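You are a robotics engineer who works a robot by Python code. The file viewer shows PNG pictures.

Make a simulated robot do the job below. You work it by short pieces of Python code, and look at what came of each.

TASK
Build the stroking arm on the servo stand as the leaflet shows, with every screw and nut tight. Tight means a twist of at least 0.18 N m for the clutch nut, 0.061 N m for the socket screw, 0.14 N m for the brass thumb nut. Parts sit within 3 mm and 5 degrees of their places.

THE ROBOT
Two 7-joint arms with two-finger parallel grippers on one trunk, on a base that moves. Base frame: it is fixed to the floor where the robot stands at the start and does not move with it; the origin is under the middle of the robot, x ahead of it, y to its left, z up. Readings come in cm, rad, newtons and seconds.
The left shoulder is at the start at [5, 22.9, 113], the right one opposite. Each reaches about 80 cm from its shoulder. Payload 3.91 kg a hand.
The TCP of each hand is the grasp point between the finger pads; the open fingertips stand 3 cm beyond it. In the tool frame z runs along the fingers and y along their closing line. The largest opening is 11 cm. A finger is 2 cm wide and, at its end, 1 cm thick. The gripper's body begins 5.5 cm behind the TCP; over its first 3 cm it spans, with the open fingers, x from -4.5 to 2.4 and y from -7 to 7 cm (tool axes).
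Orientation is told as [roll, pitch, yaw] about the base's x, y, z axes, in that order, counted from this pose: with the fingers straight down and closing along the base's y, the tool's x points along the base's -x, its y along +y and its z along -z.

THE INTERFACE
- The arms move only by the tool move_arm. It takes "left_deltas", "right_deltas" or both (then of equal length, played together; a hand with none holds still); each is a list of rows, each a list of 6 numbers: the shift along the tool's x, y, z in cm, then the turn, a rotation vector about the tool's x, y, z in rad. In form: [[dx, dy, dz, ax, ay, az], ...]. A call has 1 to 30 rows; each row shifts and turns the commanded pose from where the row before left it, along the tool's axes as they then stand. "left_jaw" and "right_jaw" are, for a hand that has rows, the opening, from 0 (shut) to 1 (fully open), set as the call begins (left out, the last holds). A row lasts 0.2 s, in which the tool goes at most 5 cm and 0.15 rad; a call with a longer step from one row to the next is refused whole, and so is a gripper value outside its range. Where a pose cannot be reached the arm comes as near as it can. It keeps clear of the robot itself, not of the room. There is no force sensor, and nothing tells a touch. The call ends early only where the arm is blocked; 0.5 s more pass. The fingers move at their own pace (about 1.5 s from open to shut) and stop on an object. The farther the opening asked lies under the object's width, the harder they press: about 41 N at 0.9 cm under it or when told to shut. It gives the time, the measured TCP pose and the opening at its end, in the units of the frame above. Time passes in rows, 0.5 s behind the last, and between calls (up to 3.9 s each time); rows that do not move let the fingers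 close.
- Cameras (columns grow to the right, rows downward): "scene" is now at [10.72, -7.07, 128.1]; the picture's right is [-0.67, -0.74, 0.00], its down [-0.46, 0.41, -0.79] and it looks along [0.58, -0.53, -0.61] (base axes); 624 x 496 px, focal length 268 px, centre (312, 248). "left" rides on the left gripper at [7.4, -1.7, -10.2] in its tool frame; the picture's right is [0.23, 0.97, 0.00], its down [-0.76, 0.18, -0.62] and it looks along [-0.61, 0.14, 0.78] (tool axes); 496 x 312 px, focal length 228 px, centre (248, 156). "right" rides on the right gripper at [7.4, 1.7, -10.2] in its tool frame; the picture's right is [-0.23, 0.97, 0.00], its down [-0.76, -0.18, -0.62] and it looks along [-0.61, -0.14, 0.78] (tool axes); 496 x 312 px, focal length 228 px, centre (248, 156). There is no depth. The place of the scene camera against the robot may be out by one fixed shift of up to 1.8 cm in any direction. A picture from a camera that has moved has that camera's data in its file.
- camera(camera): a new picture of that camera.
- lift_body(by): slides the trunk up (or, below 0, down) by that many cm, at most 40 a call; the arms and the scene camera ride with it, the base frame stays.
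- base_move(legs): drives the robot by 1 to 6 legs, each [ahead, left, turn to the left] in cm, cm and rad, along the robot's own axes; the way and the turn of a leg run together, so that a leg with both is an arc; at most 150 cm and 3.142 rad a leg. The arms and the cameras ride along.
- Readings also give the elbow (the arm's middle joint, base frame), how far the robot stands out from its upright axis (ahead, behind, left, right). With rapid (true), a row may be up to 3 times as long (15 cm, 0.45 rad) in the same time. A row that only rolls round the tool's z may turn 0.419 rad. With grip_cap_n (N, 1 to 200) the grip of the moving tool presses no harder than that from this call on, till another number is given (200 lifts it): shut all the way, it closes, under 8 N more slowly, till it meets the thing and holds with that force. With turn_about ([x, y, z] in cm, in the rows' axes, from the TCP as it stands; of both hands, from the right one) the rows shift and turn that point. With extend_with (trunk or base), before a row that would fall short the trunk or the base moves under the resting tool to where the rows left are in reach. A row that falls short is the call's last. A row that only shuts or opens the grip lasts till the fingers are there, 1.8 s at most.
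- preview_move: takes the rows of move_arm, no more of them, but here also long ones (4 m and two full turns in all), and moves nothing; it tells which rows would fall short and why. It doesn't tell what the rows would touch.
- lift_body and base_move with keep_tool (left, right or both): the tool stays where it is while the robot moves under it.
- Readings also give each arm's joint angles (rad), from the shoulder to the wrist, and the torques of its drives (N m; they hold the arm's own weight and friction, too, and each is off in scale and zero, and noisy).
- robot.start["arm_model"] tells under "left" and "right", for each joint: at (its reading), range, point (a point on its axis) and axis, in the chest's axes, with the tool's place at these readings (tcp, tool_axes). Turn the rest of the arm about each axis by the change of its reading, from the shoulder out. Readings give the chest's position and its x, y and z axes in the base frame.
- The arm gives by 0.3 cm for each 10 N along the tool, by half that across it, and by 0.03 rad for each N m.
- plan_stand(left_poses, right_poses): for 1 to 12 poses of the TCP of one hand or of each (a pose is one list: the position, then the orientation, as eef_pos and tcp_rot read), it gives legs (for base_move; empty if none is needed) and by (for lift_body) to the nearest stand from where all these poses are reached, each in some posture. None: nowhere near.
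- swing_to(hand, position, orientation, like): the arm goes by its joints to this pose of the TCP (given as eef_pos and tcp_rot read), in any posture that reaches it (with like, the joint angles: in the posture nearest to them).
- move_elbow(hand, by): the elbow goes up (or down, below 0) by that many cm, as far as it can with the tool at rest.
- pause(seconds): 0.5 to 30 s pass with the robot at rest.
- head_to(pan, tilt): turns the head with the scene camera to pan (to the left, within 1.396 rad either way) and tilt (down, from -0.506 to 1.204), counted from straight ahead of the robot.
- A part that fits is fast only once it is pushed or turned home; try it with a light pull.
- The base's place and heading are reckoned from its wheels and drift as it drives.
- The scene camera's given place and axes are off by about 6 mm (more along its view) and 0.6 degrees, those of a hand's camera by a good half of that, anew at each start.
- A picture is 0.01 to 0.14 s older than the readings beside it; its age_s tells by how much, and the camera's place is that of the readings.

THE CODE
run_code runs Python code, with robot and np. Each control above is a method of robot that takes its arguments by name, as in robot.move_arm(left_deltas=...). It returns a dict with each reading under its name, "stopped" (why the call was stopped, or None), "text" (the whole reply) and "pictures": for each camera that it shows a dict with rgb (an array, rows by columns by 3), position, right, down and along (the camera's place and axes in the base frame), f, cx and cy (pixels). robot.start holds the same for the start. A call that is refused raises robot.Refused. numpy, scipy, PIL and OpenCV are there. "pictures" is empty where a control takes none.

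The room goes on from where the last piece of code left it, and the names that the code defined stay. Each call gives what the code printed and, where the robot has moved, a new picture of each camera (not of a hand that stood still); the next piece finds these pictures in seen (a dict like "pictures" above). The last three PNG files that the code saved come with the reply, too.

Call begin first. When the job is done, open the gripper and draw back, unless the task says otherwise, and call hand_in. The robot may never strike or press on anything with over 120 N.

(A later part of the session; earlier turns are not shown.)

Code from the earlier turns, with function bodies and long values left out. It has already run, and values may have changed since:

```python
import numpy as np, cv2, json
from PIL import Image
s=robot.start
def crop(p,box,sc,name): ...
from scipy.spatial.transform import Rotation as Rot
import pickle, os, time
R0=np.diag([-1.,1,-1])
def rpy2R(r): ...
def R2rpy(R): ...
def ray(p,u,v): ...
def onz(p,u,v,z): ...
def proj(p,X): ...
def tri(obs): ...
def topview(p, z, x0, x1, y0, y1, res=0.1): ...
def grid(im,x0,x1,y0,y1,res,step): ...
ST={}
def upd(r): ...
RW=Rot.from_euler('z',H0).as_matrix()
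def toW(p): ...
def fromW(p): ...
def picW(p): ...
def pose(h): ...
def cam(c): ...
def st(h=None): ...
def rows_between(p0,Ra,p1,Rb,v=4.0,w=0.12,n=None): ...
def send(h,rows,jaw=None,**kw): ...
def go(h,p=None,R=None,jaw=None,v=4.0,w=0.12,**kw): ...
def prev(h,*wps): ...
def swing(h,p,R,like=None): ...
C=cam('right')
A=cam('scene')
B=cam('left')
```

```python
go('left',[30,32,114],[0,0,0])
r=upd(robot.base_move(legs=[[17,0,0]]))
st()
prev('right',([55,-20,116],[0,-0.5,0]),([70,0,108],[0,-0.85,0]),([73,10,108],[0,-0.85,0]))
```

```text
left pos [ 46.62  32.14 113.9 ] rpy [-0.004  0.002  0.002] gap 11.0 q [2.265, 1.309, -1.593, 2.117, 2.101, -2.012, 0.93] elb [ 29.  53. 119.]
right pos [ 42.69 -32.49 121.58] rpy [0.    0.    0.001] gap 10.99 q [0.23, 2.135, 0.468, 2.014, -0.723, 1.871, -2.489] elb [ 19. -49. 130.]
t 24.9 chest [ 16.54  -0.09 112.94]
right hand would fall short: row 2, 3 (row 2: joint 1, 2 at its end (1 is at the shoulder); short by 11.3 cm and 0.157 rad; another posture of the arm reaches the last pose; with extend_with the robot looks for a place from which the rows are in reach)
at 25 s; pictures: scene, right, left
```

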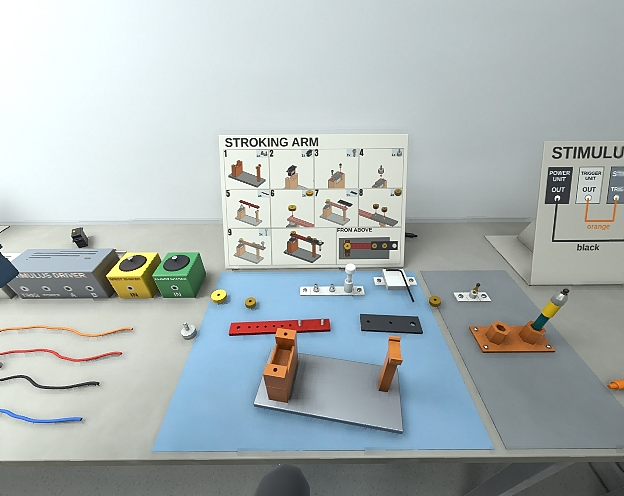

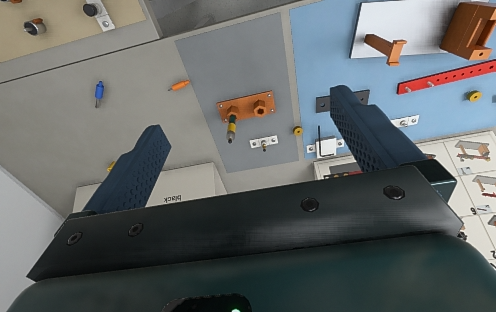

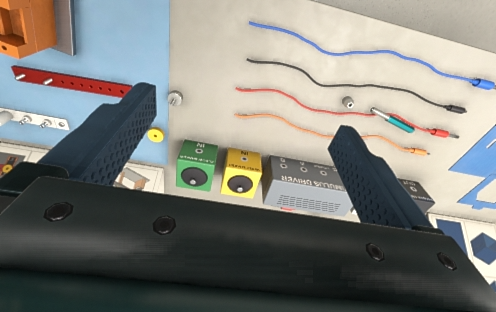

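```python
from scipy.optimize import least_squares
AM=s['arm_model']
def fk(h,q,pts=False):
    m=AM[h];R=np.eye(3);t=np.zeros(3);P=[]
    for i in range(7):
        a=np.array(m['axis'][i]);a=a/np.linalg.norm(a);p=np.array(m['point'][i])
        P.append(R@p+t)
        Ri=Rot.from_rotvec(a*(q[i]-m['at'][i])).as_matrix()
        t=t+R@(p-Ri@p);R=R@Ri
    tcp=R@np.array(m['tcp'])+t; Rt=R@np.array(m['tool_axes']).T
    if pts: return tcp,Rt,np.array(P)
    return tcp,Rt
def chest():
    return toW(ST['chest position']), RW.T@np.array(ST['chest axes']).T
def fkW(h,q,dz=0):
    c,Rc=chest();p,R,P=fk(h,q,True); c=c+[0,0,dz]
    return c+Rc@p,Rc@R,c+P@Rc.T
def ik(h,p,R,q0,dz=0,wm=0.3,off=(0,0,0)):
    if np.ndim(R)==1: R=rpy2R(R)
    p=np.array(p,float)-off
    lim=np.array(AM[h]['range']);mid=lim.mean(1);hw=(lim[:,1]-lim[:,0])/2
    def f(q):
        a,B,_=fkW(h,q,dz)
        return np.r_[(a-p)*3,Rot.from_matrix(B.T@R).as_rotvec()*100,wm*((q-mid)/hw)**3]
    r=least_squares(f,np.clip(q0,lim[:,0]+.01,lim[:,1]-.01),bounds=(lim[:,0],lim[:,1]),max_nfev=80)
    e=np.linalg.norm(r.fun[:6]); q=r.x
    return q,e,np.minimum(q-lim[:,0],lim[:,1]-q).min()
def iks(h,p,R,dz=0,n=14,off=(0,0,0)):
    lim=np.array(AM[h]['range']);out=[];rg=np.random.default_rng(0)
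    for i in range(n):
        q,e,m=ik(h,p,R,rg.uniform(lim[:,0],lim[:,1]),dz,off=off)
        if e<0.5 and all(np.abs(q-o[0]).max()>0.3 for o in out): out.append((q,m))
    out.sort(key=lambda o:-o[1])
    for q,m in out: print(q.round(2),'margin %.2f'%m,'elbow',(fkW(h,q,dz)[2][3]+off).round(0))
    return out
for h in('left','right'):
    print(fkW(h,ST[h+'_joint angles'])[0],pose(h)[0])
t=time.time()
print('view');o=iks('right',[72,0,108],[0,-0.85,0])
for dz in(0,8,15):
    print('work',dz);iks('right',[52,5,96],[0,0,0],dz)
    print('pick',dz);iks('right',[72,-5,89],[0,0,0],dz)
print(time.time()-t)
```

```text
[ 46.524  31.923 113.987] [ 46.617  32.142 113.9  ]
[ 42.59  -32.585 121.527] [ 42.695 -32.486 121.58 ]
view
[ 1.99  0.25 -1.81  1.69 -2.05  1.3  -1.58] margin 0.65 elbow [ 50. -29. 125.]
[ 1.86  0.27 -1.67  1.69  1.   -1.41  1.49] margin 0.59 elbow [ 51. -29. 121.]
work 0
[ 1.78  0.12 -1.71  1.78  1.76 -1.42  1.64] margin 0.52 elbow [ 52. -25. 119.]
[ 1.83  0.11 -1.75  1.78 -1.35  1.37 -1.52] margin 0.52 elbow [ 52. -25. 121.]
pick 0
[ 1.56  0.2  -1.73  1.12 -1.51  1.42 -2.23] margin 0.59 elbow [ 52. -27. 112.]
[ 1.51  0.21 -1.64  1.12  1.56 -1.47  0.92] margin 0.54 elbow [ 52. -27. 111.]
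[ 1.34  0.19 -1.32  1.12  1.28 -1.65  0.89] margin 0.36 elbow [ 52. -27. 106.]
work 8
[ 1.56  0.12 -1.75  1.77  1.53 -1.4   1.66] margin 0.52 elbow [ 53. -25. 120.]
[ 1.61  0.11 -1.8   1.77 -1.58  1.34 -1.48] margin 0.51 elbow [ 53. -24. 122.]
pick 8
[ 1.32  0.17 -1.58  1.03  1.38 -1.4   0.87] margin 0.57 elbow [ 52. -26. 113.]
[ 1.39  0.17 -1.71  1.03 -1.64  1.33 -2.26] margin 0.57 elbow [ 52. -26. 115.]
[ 0.78 -0.38  0.    1.03  2.86  1.84 -2.94] margin 0.00 elbow [ 43. -11. 102.]
work 15
[ 1.34  0.11 -1.75  1.7   1.31 -1.4   1.63] margin 0.52 elbow [ 52. -25. 121.]
[ 1.41  0.1  -1.82  1.7  -1.77  1.33 -1.5 ] margin 0.50 elbow [ 52. -24. 123.]
pick 15
[ 1.16  0.1  -1.49  0.86  1.23 -1.34  0.78] margin 0.50 elbow [ 50. -24. 116.]
[ 1.25  0.1  -1.69  0.86 -1.72  1.25 -2.34] margin 0.50 elbow [ 51. -24. 118.]
[ 0.75 -0.36  0.02  0.86  2.86  1.63 -2.92] margin 0.00 elbow [ 43. -12. 108.]
19.333929300308228
at 25 s; pictures: none, as the robot has not moved
```

```python
q,e,m=ik('right',[58,-12,117],[0,-0.6,0],[1.99,0.25,-1.81,1.69,-2.05,1.3,-1.58]);print(q,e,m)
swing('right',[58,-12,117],[0,-0.6,0],like=q);st('right')
go('right',[66,-3,112],[0,-0.8,0]);st('right')
def up(p,sc=2.5,name='a.png',box=(0,0,496,215)):
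    im=Image.fromarray(p['rgb']).crop(box).rotate(180)
    im.resize((int(im.width*sc),int(im.height*sc)),Image.LANCZOS).save(name)
C=cam('right');up(C,3)
```

```text
[ 2.28   0.69  -1.632  2.084 -1.493  1.538 -1.75 ] 0.00046795794359853006 0.429144091363836
Traceback (most recent call last):
  File "code11", line 3, in <module>
    swing('right',[58,-12,117],[0,-0.6,0],like=q);st('right')
    ~~~~~^^^^^^^^^^^^^^^^^^^^^^^^^^^^^^^^^^^^^^^^
  File "code5", line 56, in swing
    return upd(robot.swing_to(**a))
               ~~~~~~~~~~~~~~^^^^^
Refused: it found no way there; nothing moved
at 25 s; pictures: scene
```

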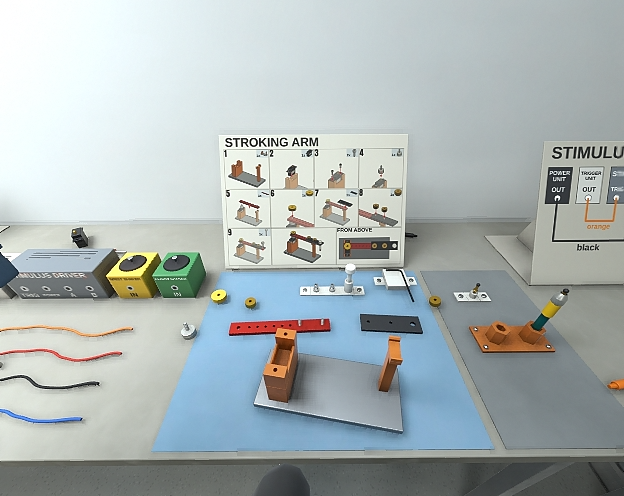

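```python
def jpath(h,q1,q0=None,n=8):
    q0=np.array(ST[h+'_joint angles']) if q0 is None else np.array(q0)
    for t in np.linspace(0,1,n):
        p,R,P=fkW(h,q0+(np.array(q1)-q0)*t);print(p.round(0),R2rpy(R).round(2),'elb',P[3].round(0))
jpath('right',q)
q2,e,m=ik('right',[52,-35,118],[0,-0.3,0],q);print(q2,e,m);jpath('right',q2)
```

```text
[ 43. -33. 122.] [-0. -0.  0.] elb [ 19. -49. 130.]
[ 44. -36. 119.] [ 0.19 -0.09 -0.2 ] elb [ 18. -52. 124.]
[ 46. -37. 116.] [ 0.36 -0.11 -0.3 ] elb [ 20. -54. 117.]
[ 50. -34. 114.] [ 0.47 -0.12 -0.31] elb [ 25. -54. 113.]
[ 54. -28. 114.] [ 0.48 -0.16 -0.25] elb [ 31. -53. 113.]
[ 56. -21. 115.] [ 0.41 -0.25 -0.18] elb [ 37. -50. 116.]
[ 57. -16. 116.] [ 0.24 -0.4  -0.09] elb [ 40. -46. 122.]
[ 58. -12. 117.] [ 0.  -0.6 -0. ] elb [ 41. -41. 129.]
[ 2.266  1.323 -1.506  2.011 -1.279  1.929 -2.395] 0.001321256459761264 0.07807273581581153
[ 43. -33. 122.] [-0. -0.  0.] elb [ 19. -49. 130.]
[ 42. -37. 121.] [ 0.1  -0.07 -0.13] elb [ 16. -51. 126.]
[ 42. -40. 119.] [ 0.2  -0.11 -0.2 ] elb [ 16. -52. 121.]
[ 43. -40. 117.] [ 0.27 -0.13 -0.21] elb [ 17. -53. 117.]
[ 46. -40. 115.] [ 0.29 -0.16 -0.18] elb [ 20. -54. 115.]
[ 48. -38. 115.] [ 0.26 -0.2  -0.12] elb [ 24. -54. 114.]
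[ 50. -36. 116.] [ 0.16 -0.24 -0.05] elb [ 27. -53. 116.]
[ 52. -35. 118.] [ 0.  -0.3 -0. ] elb [ 29. -53. 119.]
at 25 s; pictures: none, as the robot has not moved
```

```python
for p_,R_ in [([58,-33,116],[0,-0.4,0]),([52,-35,118],[0,-0.3,0]),([62,-30,114],[0,-0.5,0])]:
    q2,e,m=ik('right',p_,R_,q);print(q2,e,m)
    try:
        swing('right',p_,R_,like=q2);st('right');break
    except robot.Refused as ex: print(ex)
```

```text
[ 2.166  1.24  -1.546  1.974 -1.429  1.738 -2.394] 0.0008365613152292051 0.2688012010799834
right pos [ 58.14 -32.94 115.94] rpy [ 0.002 -0.4    0.001] gap 10.99 q [2.21, 1.248, -1.606, 1.981, -1.424, 1.714, -2.398] elb [ 31. -52. 120.]
t 29.3 chest [ 16.67  -0.07 113.3 ]
at 29 s; pictures: scene, right
```

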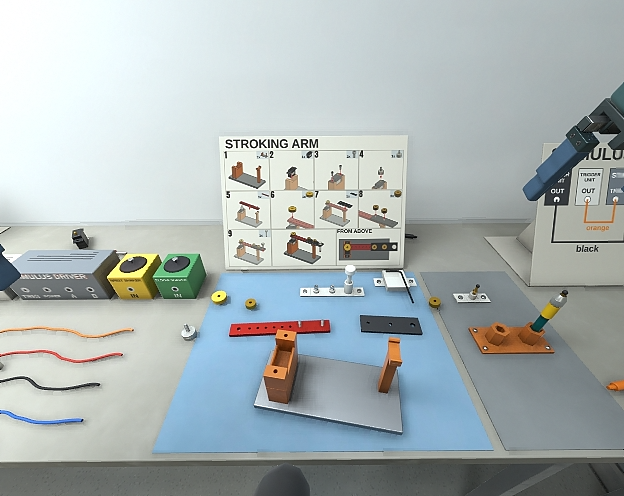

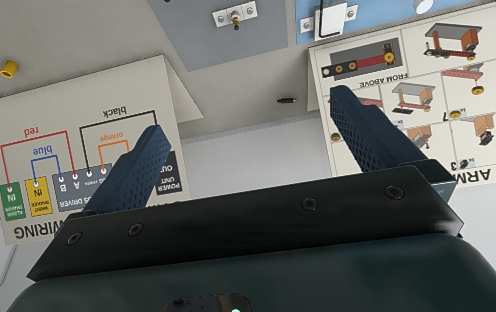

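```python
def up(p,sc=2.5,name='a.png',box=(0,0,496,215)):
    im=Image.fromarray(p['rgb']).crop(box).rotate(180)
    im.resize((int(im.width*sc),int(im.height*sc)),Image.LANCZOS).save(name)
go('right',[68,-3,112],[0,-0.8,0]);st('right')
C=cam('right');up(C,3)
A=cam('scene');crop(A,(215,130,415,275),6,'b.png')
```

```text
right pos [ 67.93  -3.09 111.94] rpy [-0.007 -0.796 -0.002] gap 10.99 q [2.072, 0.368, -1.723, 1.833, -1.908, 1.41, -1.625] elb [ 48. -33. 127.]
t 31.3 chest [ 16.63   0.02 112.94]
at 31 s; pictures: scene, right, a.png, b.png
```

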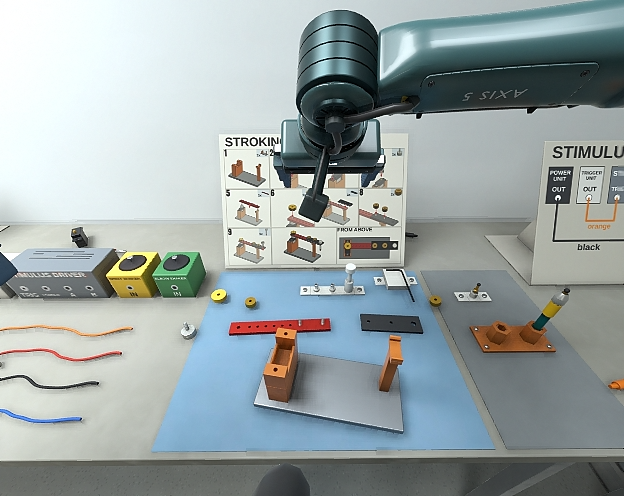

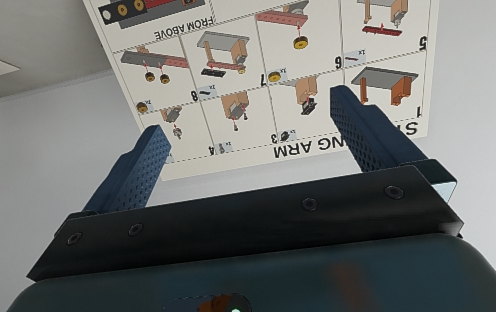

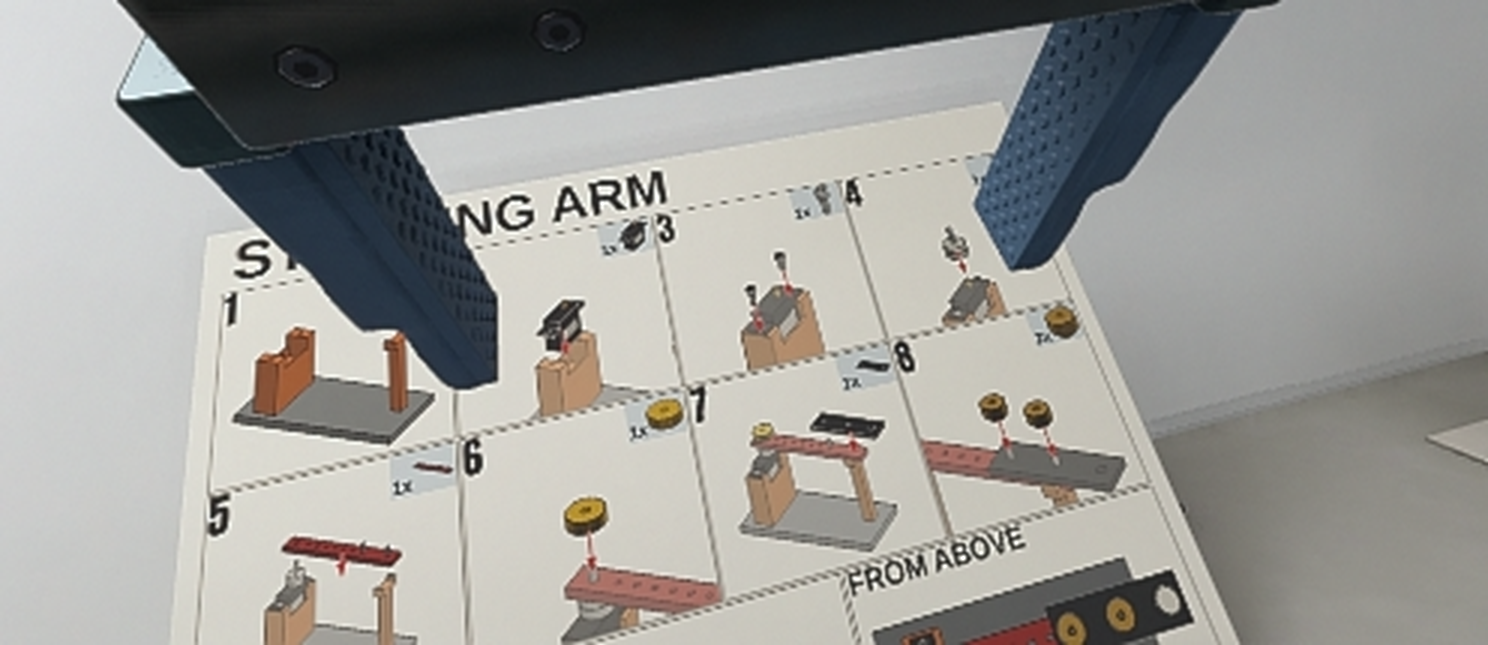

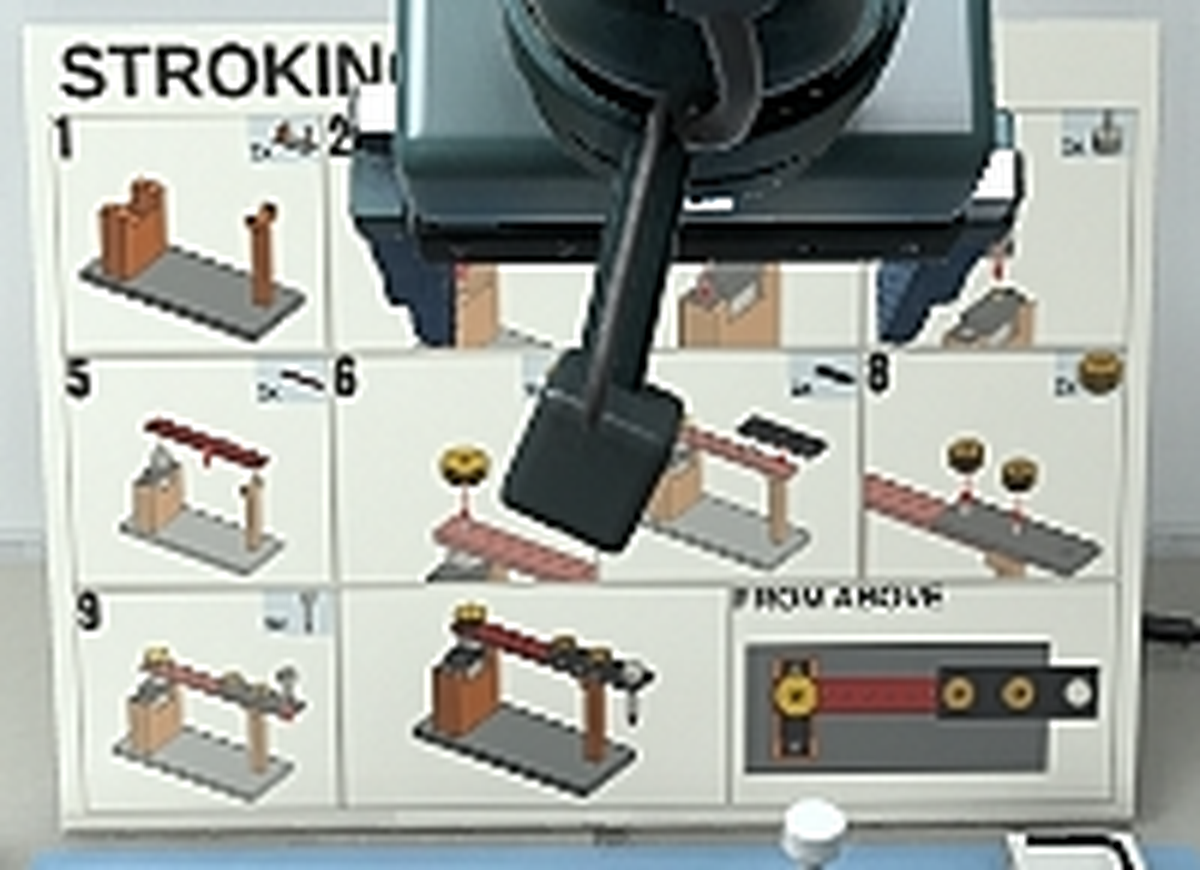

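```python
TL,e=tri([(A,219,134),(C,427,137)]);print(TL,e)
TR,e=tri([(A,408,133.5),(C,163,181)]);print(TR,e)
print(tri([(A,215+735/6,130+587/6),(C,496-838/3,215-573/3)]))
print(onz(A,225,268,85),onz(A,404,267,85),onz(A,225,268,86))
```

```text
[ 97.178  22.163 111.138] [array([-0.,  0.]), array([-0.1,  0.1])]
[ 91.435 -21.387 111.975] [array([2.1, 3.5]), array([4.1, 3.3])]
(array([ 72.112,  -4.759, 100.928]), [array([ 0.3, -0.2]), array([ 0.5, -0.7])])
[78.804 21.105 85.   ] [ 79.183 -22.321  85.   ] [77.673 20.615 86.   ]
at 31 s; pictures: none, as the robot has not moved
```

```python
LB=np.array([79,0,85.]);LU=np.array([0.49,0,0.872]);LN=np.array([-0.872,0,0.49])
def leaf_pose(y,h,d=21):
    R=rpy2R([0,-0.716,0]);X=LB+LU*h+[0,y,0]
    t=np.array([7.4-d*0.326,0.4,-10.2+d*0.945])
    return X-R@t,R
LP=[]
for y in(-11,0,11):
    p,R=leaf_pose(y,22,22);print(p)
    go('right',p,R,v=3);LP.append(cam('right'))
for i in range(3): up(LP[i],3,f'l{i}.png',(60,0,440,190))
st('right')
```

```text
[ 83.001 -11.4   112.323]
[ 83.001  -0.4   112.323]
go: off by [-0.1   0.36 -0.19] 0.003
[ 83.001  10.6   112.323]
right pos [ 82.96  10.38 112.28] rpy [-0.001 -0.714  0.002] gap 10.99 q [1.868, -0.407, -1.679, 0.353, -1.768, 1.236, -2.328] elb [ 48.  -9. 121.]
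t 35.7 chest [ 16.64   0.04 112.94]
at 36 s; pictures: scene, right, l0.png, l1.png, l2.png
```

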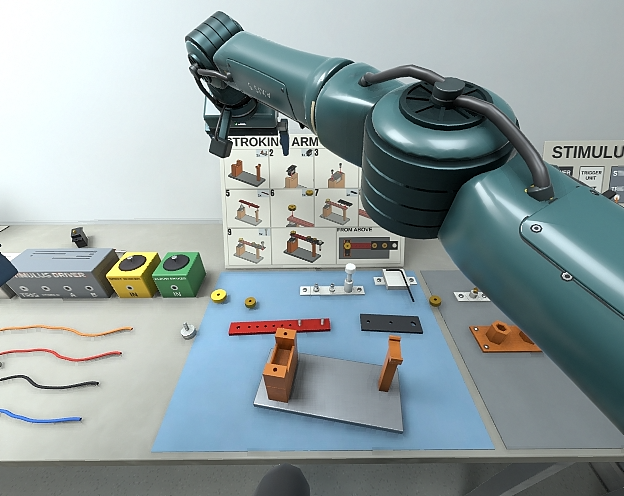

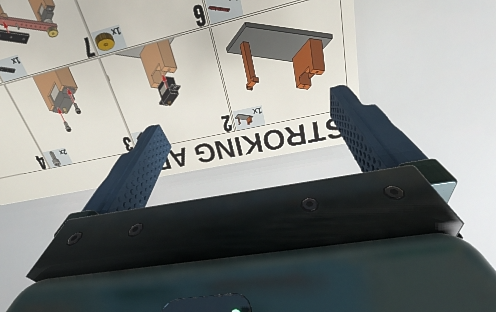

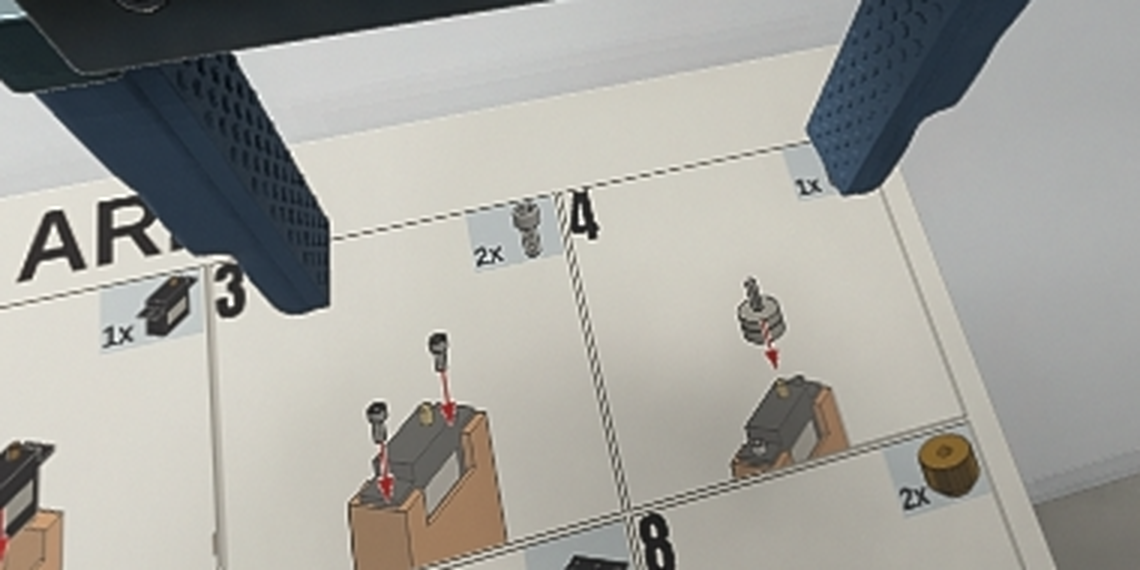

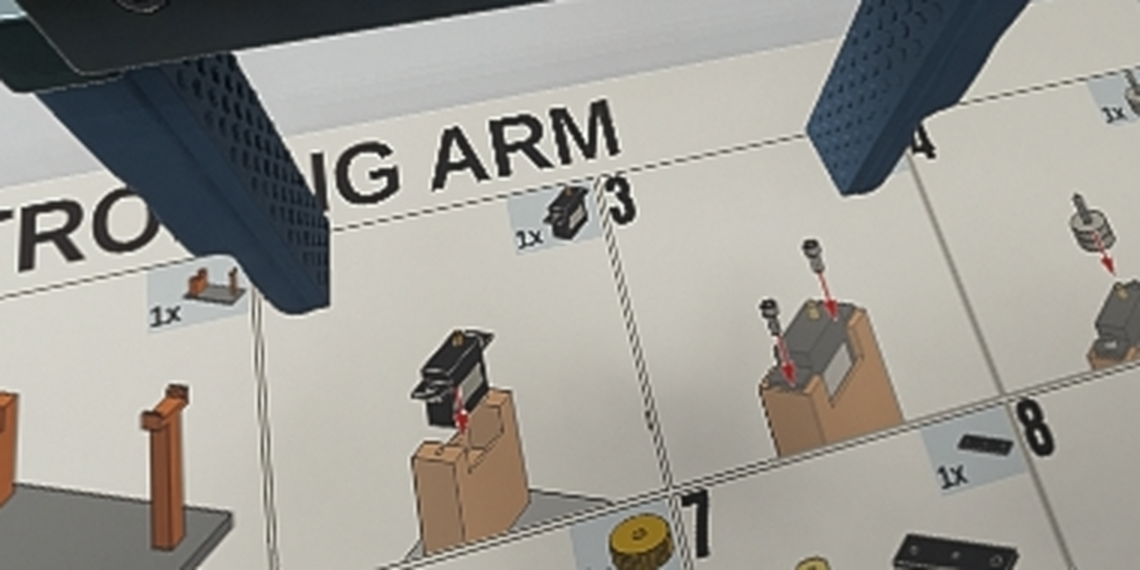

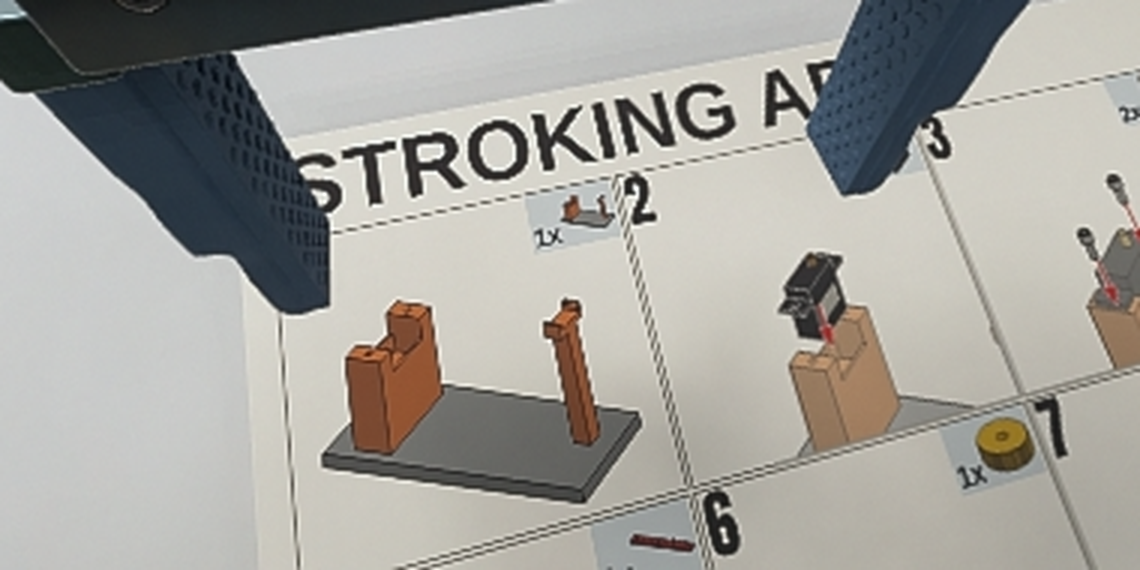

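```python
def U(u,v,sc=3,box=(60,0,440,190)): return box[2]-u/sc, box[3]-v/sc
a,e=tri([(LP[1],*U(600,178)),(LP[0],*U(208,262))]);print(a,e)
b,e=tri([(LP[1],*U(671,492)),(LP[2],*U(1027,396))]);print(b,e)
c,e=tri([(LP[0],*U(629,513)),(LP[1],*U(1003,399))]);print(c,e)
for x in(a,b,c): print((x-LB)@LN,(x-LB)@LU)
for h in(12.5,):
  for y in(10,0,-11):
    p,R=leaf_pose(y,h,21);print(p)
    go('right',p,R,v=3);LP.append(cam('right'))
for i in range(3): up(LP[3+i],3,f'l{i}.png',(60,0,440,190))
```

```text
[ 90.46   -1.742 108.799] [array([0.2, 1. ]), array([-0.1, -1.1])]
[ 86.06   -1.66  101.316] [array([-0.2, -0.5]), array([0.2, 0.5])]
[ 86.561 -11.827 101.047] [array([-0. , -0.1]), array([0. , 0.1])]
1.667984506088271 26.368289146373932
1.8382071053647968 17.687382285202926
1.2699188191501731 17.69786404858151
[ 79.212   9.6   103.54 ]
[ 79.212  -0.4   103.54 ]
go: off by [0.13 0.23 0.33] 0.003
[ 79.212 -11.4   103.54 ]
at 39 s; pictures: scene, right, l0.png, l1.png, l2.png
```

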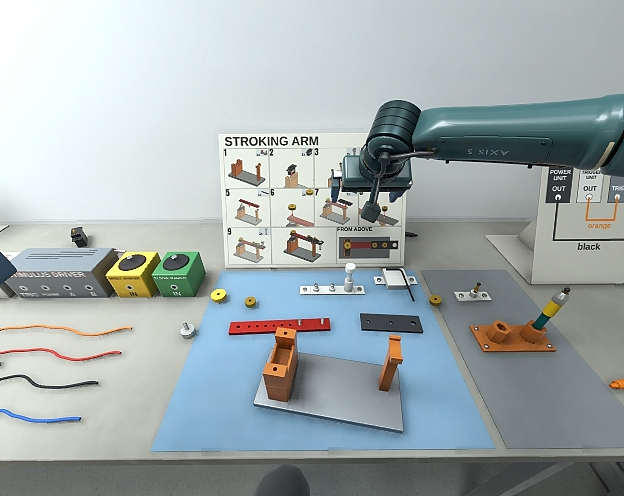

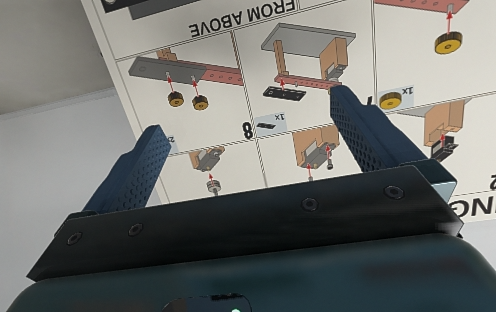

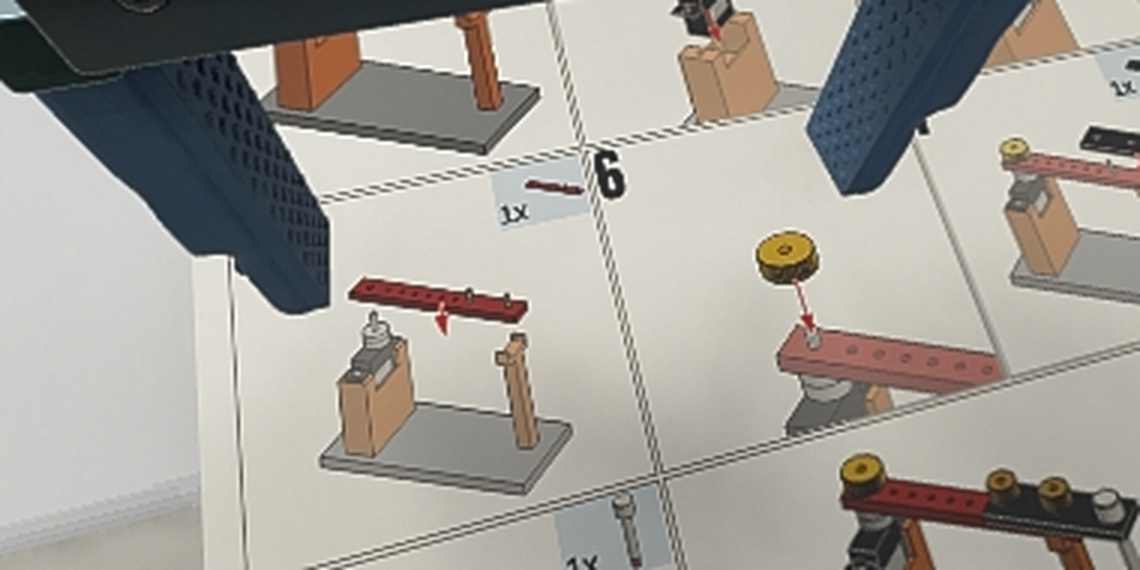

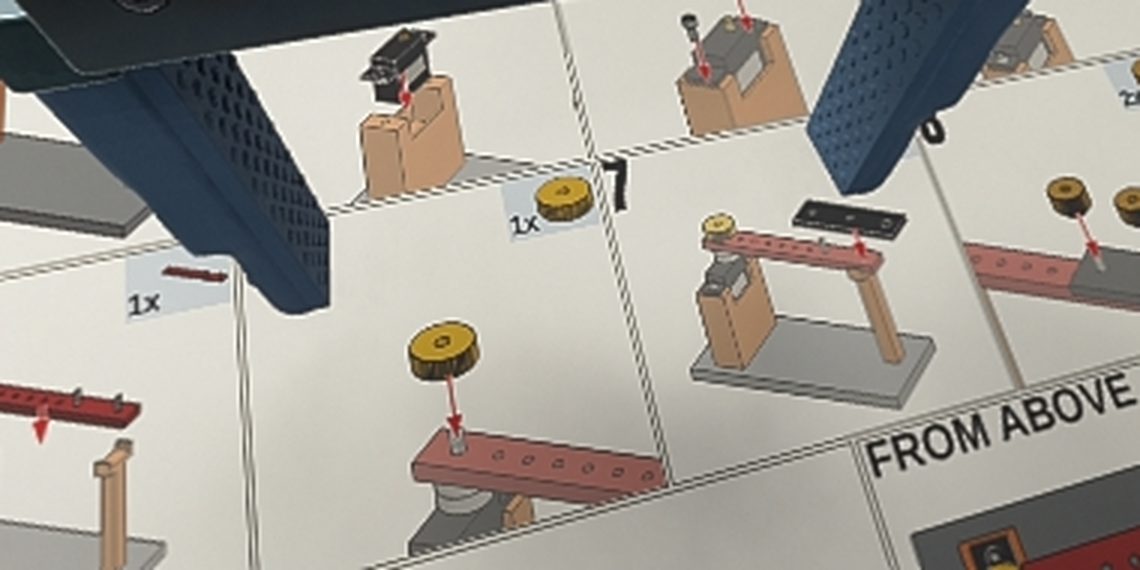

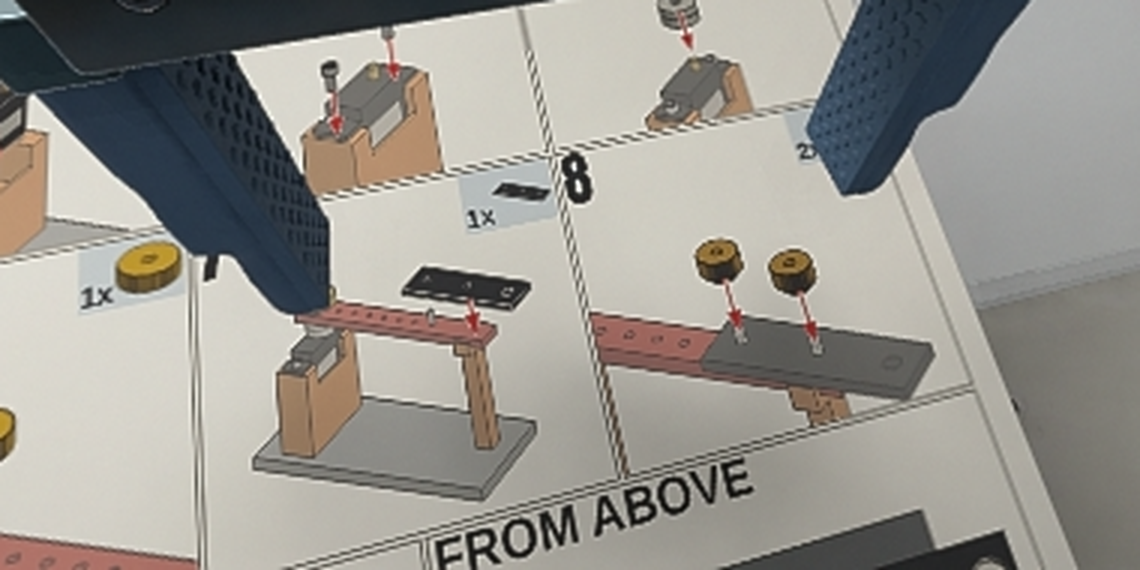

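```python
for y in(-11,1,13):
    p,R=leaf_pose(y,5.2,21.5);print(p)
    go('right',p,R,v=3);LP.append(cam('right'))
def leafview(p,y0,y1,h0,h1,res=0.02):
    ys=np.arange(y1,y0,-res);hs=np.arange(h1,h0,-res);Hh,Y=np.meshgrid(hs,ys,indexing='ij')
    P=LB+LN*1.6+Hh[...,None]*LU+Y[...,None]*np.array([0,1,0])
    uv=proj(p,P).astype(np.float32)
    return cv2.remap(p['rgb'],uv[...,0],uv[...,1],cv2.INTER_LANCZOS4)
Image.fromarray(leafview(LP[6],-23,0,-1,10,0.018)).save('l0.png')
Image.fromarray(leafview(LP[7],-7,10,-1,10,0.015)).save('l1.png')
Image.fromarray(leafview(LP[8],5,21,-1,10,0.015)).save('l2.png')
```

```text
[ 75.202 -11.4    97.424]
[75.202  0.6   97.424]
[75.202 12.6   97.424]
go: off by [ 0.33  0.04 -0.05] 0.004
at 43 s; pictures: scene, right, l0.png, l1.png, l2.png
```

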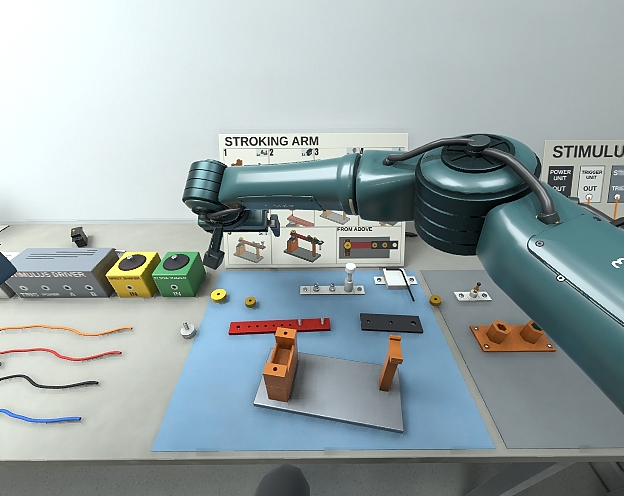

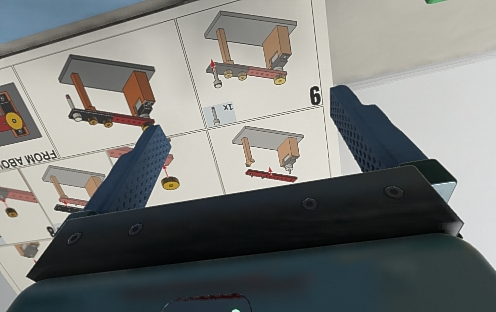

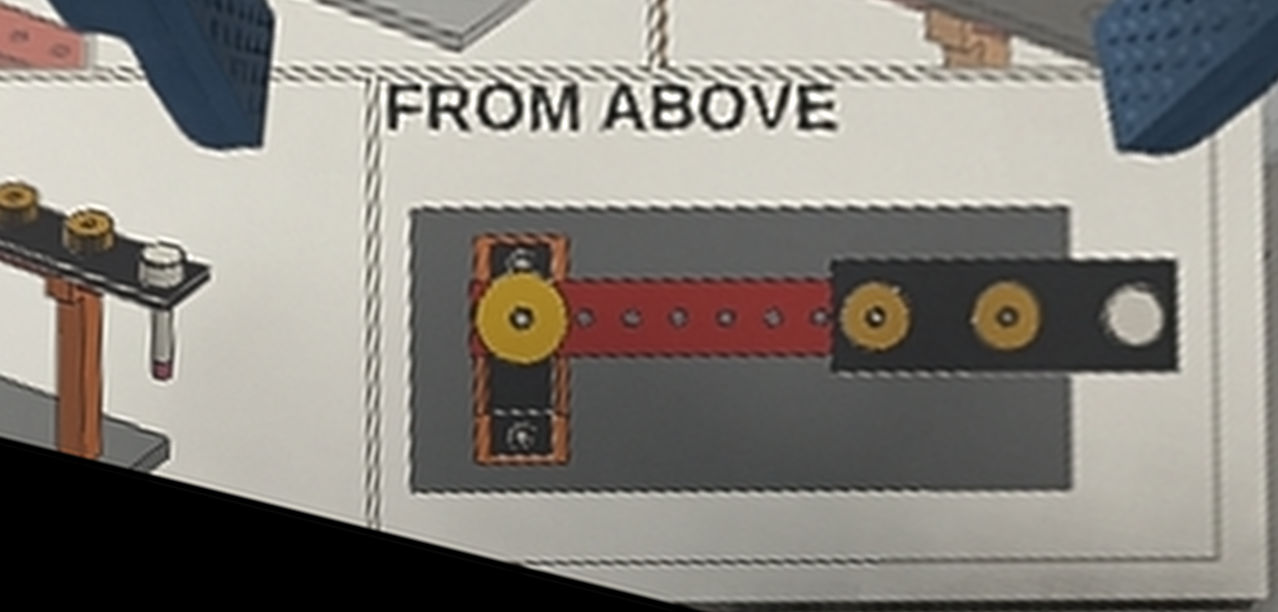

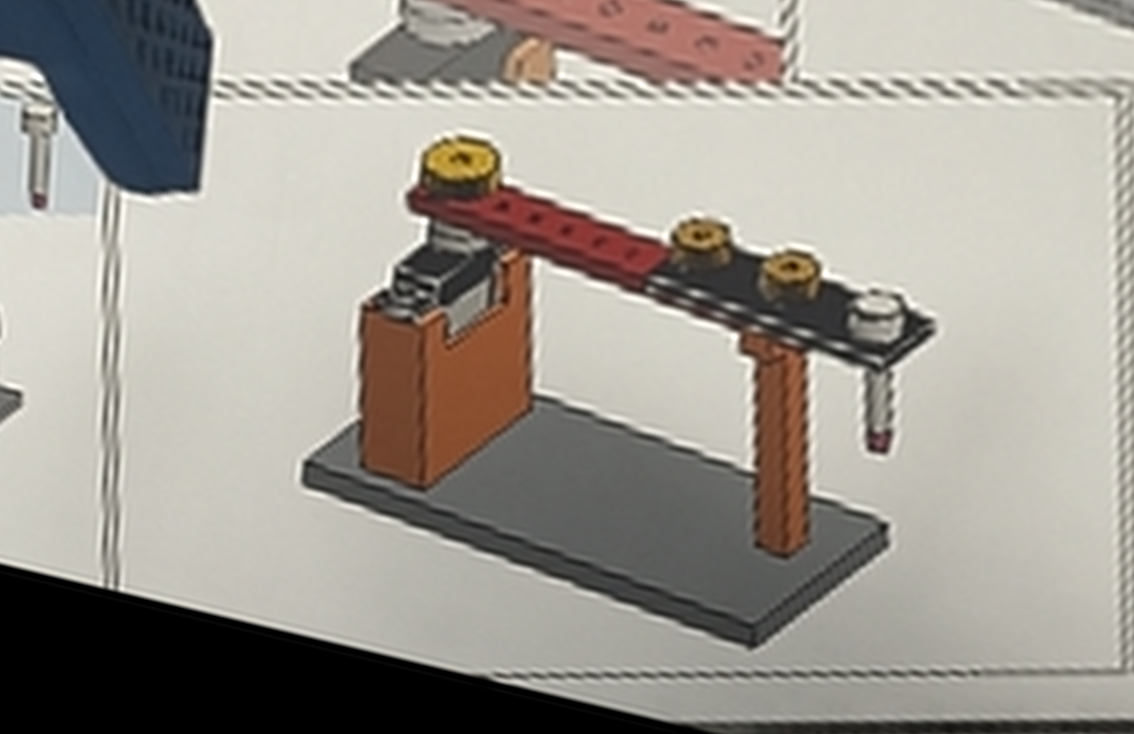

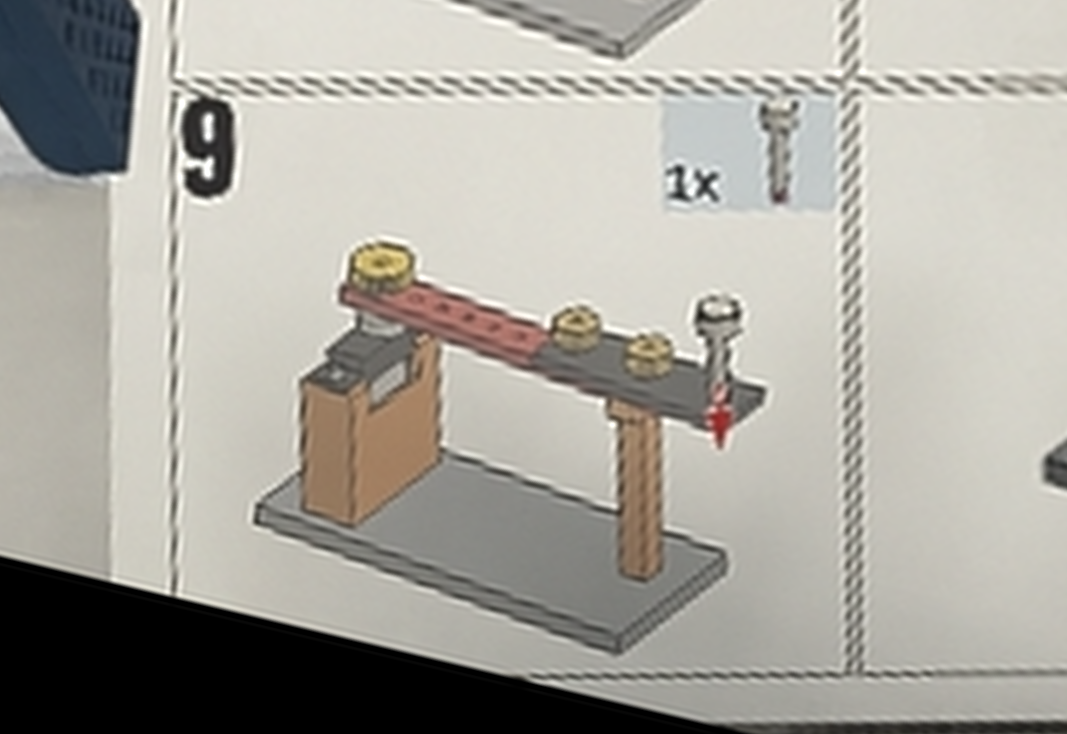

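```python
go('right',[68,10,104],[0,-0.5,0],v=3)
SV=[]
for p in ([63,17,100],[64,0,101],[64,-19,101]):
    go('right',p,[0,0,0],v=3);SV.append(cam('right'))
for i in range(3): up(SV[i],3,f'l{i}.png',(20,0,480,190))
st('right')
```

```text
go: off by [ 0.08  0.34 -0.02] 0.007
right pos [ 63.86 -19.23 100.99] rpy [-0.003 -0.005  0.007] gap 10.99 q [1.709, 0.754, -1.532, 1.712, -1.456, 1.688, -2.182] elb [ 45. -43. 116.]
t 49.2 chest [ 16.55  -0.06 112.92]
at 49 s; pictures: scene, right, l0.png, l1.png, l2.png
```

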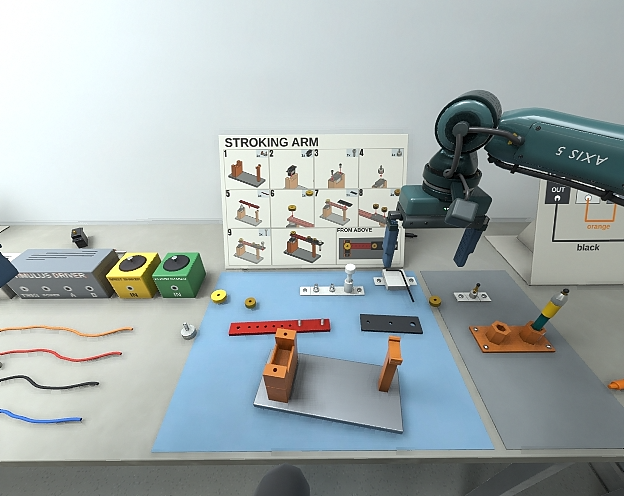

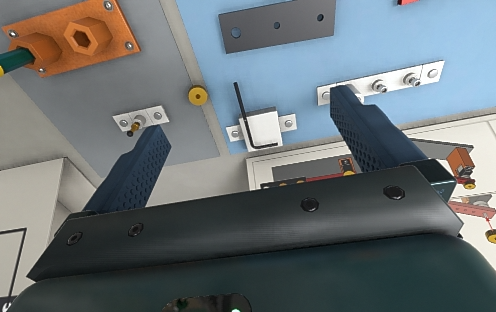

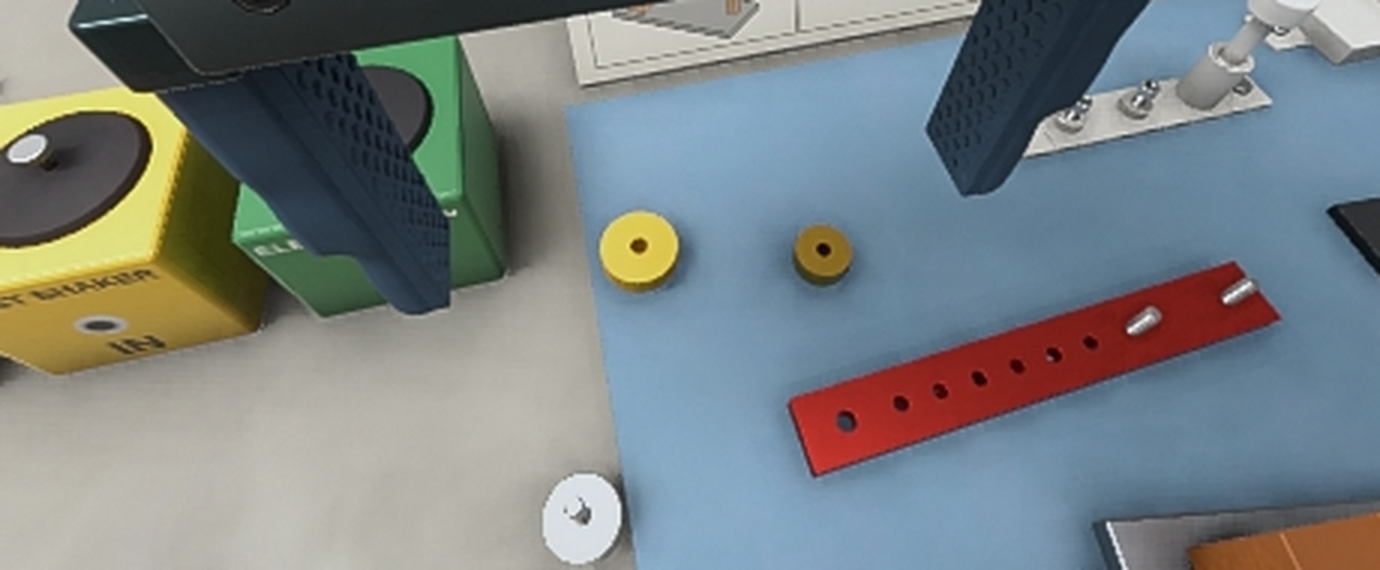

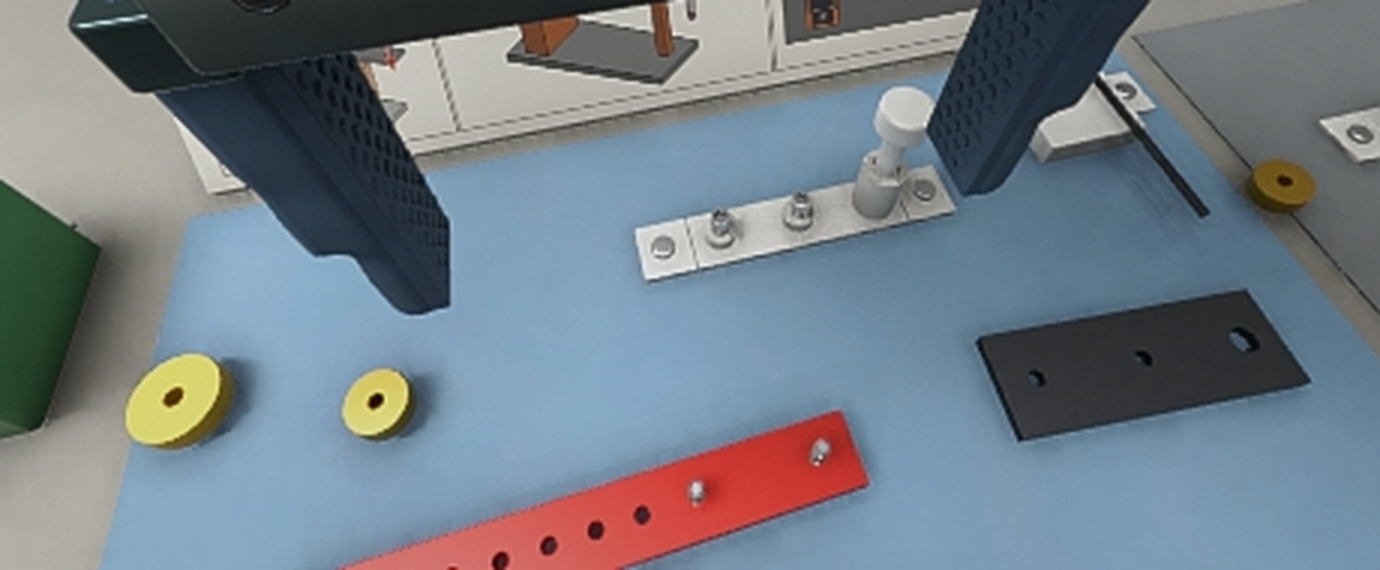

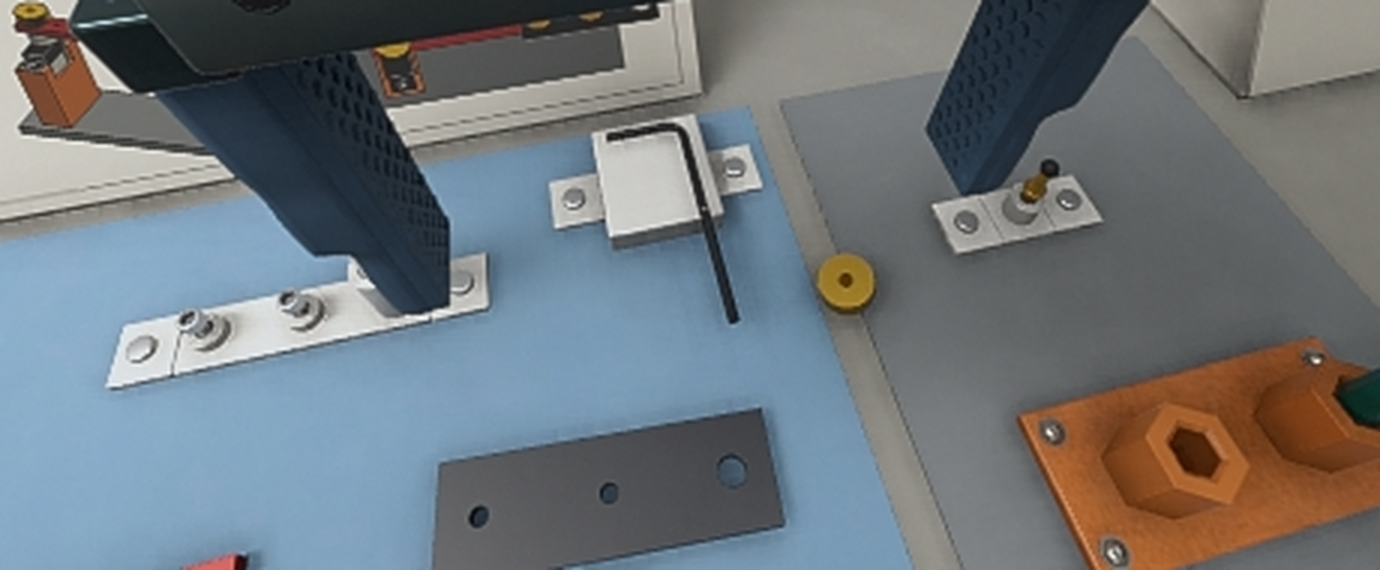

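```python
LB=LB+LN*1.6
def hand_pts(h,p,R):
    sy=1 if h=='right' else -1
    T=np.array([[1,7,3],[-1,7,3],[1,-7,3],[-1,-7,3],[-4.5,7,-5.5],[-4.5,-7,-5.5],[2.4,7,-5.5],[2.4,-7,-5.5],[10,2.3*sy,-9]])
    return p+T@R.T
def look_pose(X,pitch,yaw,roll,D):
    R=Rot.from_euler('z',yaw).as_matrix()@Rot.from_euler('y',pitch).as_matrix()@R0@Rot.from_euler('z',roll).as_matrix()
    return X-R@[0,0,D],R
def calib_poses(h):
    sg=1 if h=='right' else -1
    L=[(-0.7,0,0,12,-5),(-0.7,0.45,0,14,-3),(-0.7,0.45,0.7,14,0),(-1.0,0.3,1.3,13,0),(-1.15,0,0.6,14,-3),(-1.15,0.4,0,13,2),(-1.0,0.2,-0.7,13,0),(-0.8,0.1,-1.2,14,-3),(-0.6,-0.3,-0.6,15,-5),(-0.9,-0.35,0,15,-6),(-0.4,0.0,0,15,-3),(-0.5,0.2,0.8,17,-3)]
    out=[]
    for pi,ya,ro,D,y in L:
        p,R=look_pose(LB+LU*17+[0,y*sg,0],pi,ya*sg,ro*sg,D);P=hand_pts(h,p,R)
        print(p.round(1),'plane clear %.1f'%((P-LB)@LN).min(),'minz %.1f'%P[:,2].min())
        out.append((p,R))
    return out
CP=calib_poses('right')
go('right',[64,-15,110],[0,-0.4,0])
prev('right',*CP[:6]);
```

```text
[ 78.2  -5.  109.8] plane clear 8.1 minz 106.8
[ 77.8  -6.9 111.3] plane clear 6.7 minz 108.4
[ 77.8  -3.9 111.3] plane clear 8.5 minz 105.6
[ 75.5  -3.2 107.6] plane clear 9.2 minz 100.1
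[ 73.2  -3.  106.3] plane clear 10.5 minz 100.7
[ 75.   -2.6 105.9] plane clear 6.8 minz 100.5
[ 75.2  -2.2 107.6] plane clear 8.6 minz 101.6
[ 75.9  -4.  110.4] plane clear 8.7 minz 103.3
[ 77.8  -2.5 113. ] plane clear 9.9 minz 107.8
[ 74.9  -2.  109.9] plane clear 9.1 minz 107.3
[ 80.1  -3.  114.4] plane clear 8.9 minz 111.3
[ 77.9  -4.6 115.5] plane clear 9.5 minz 110.2
every row is in reach
at 50 s; pictures: scene, right
```

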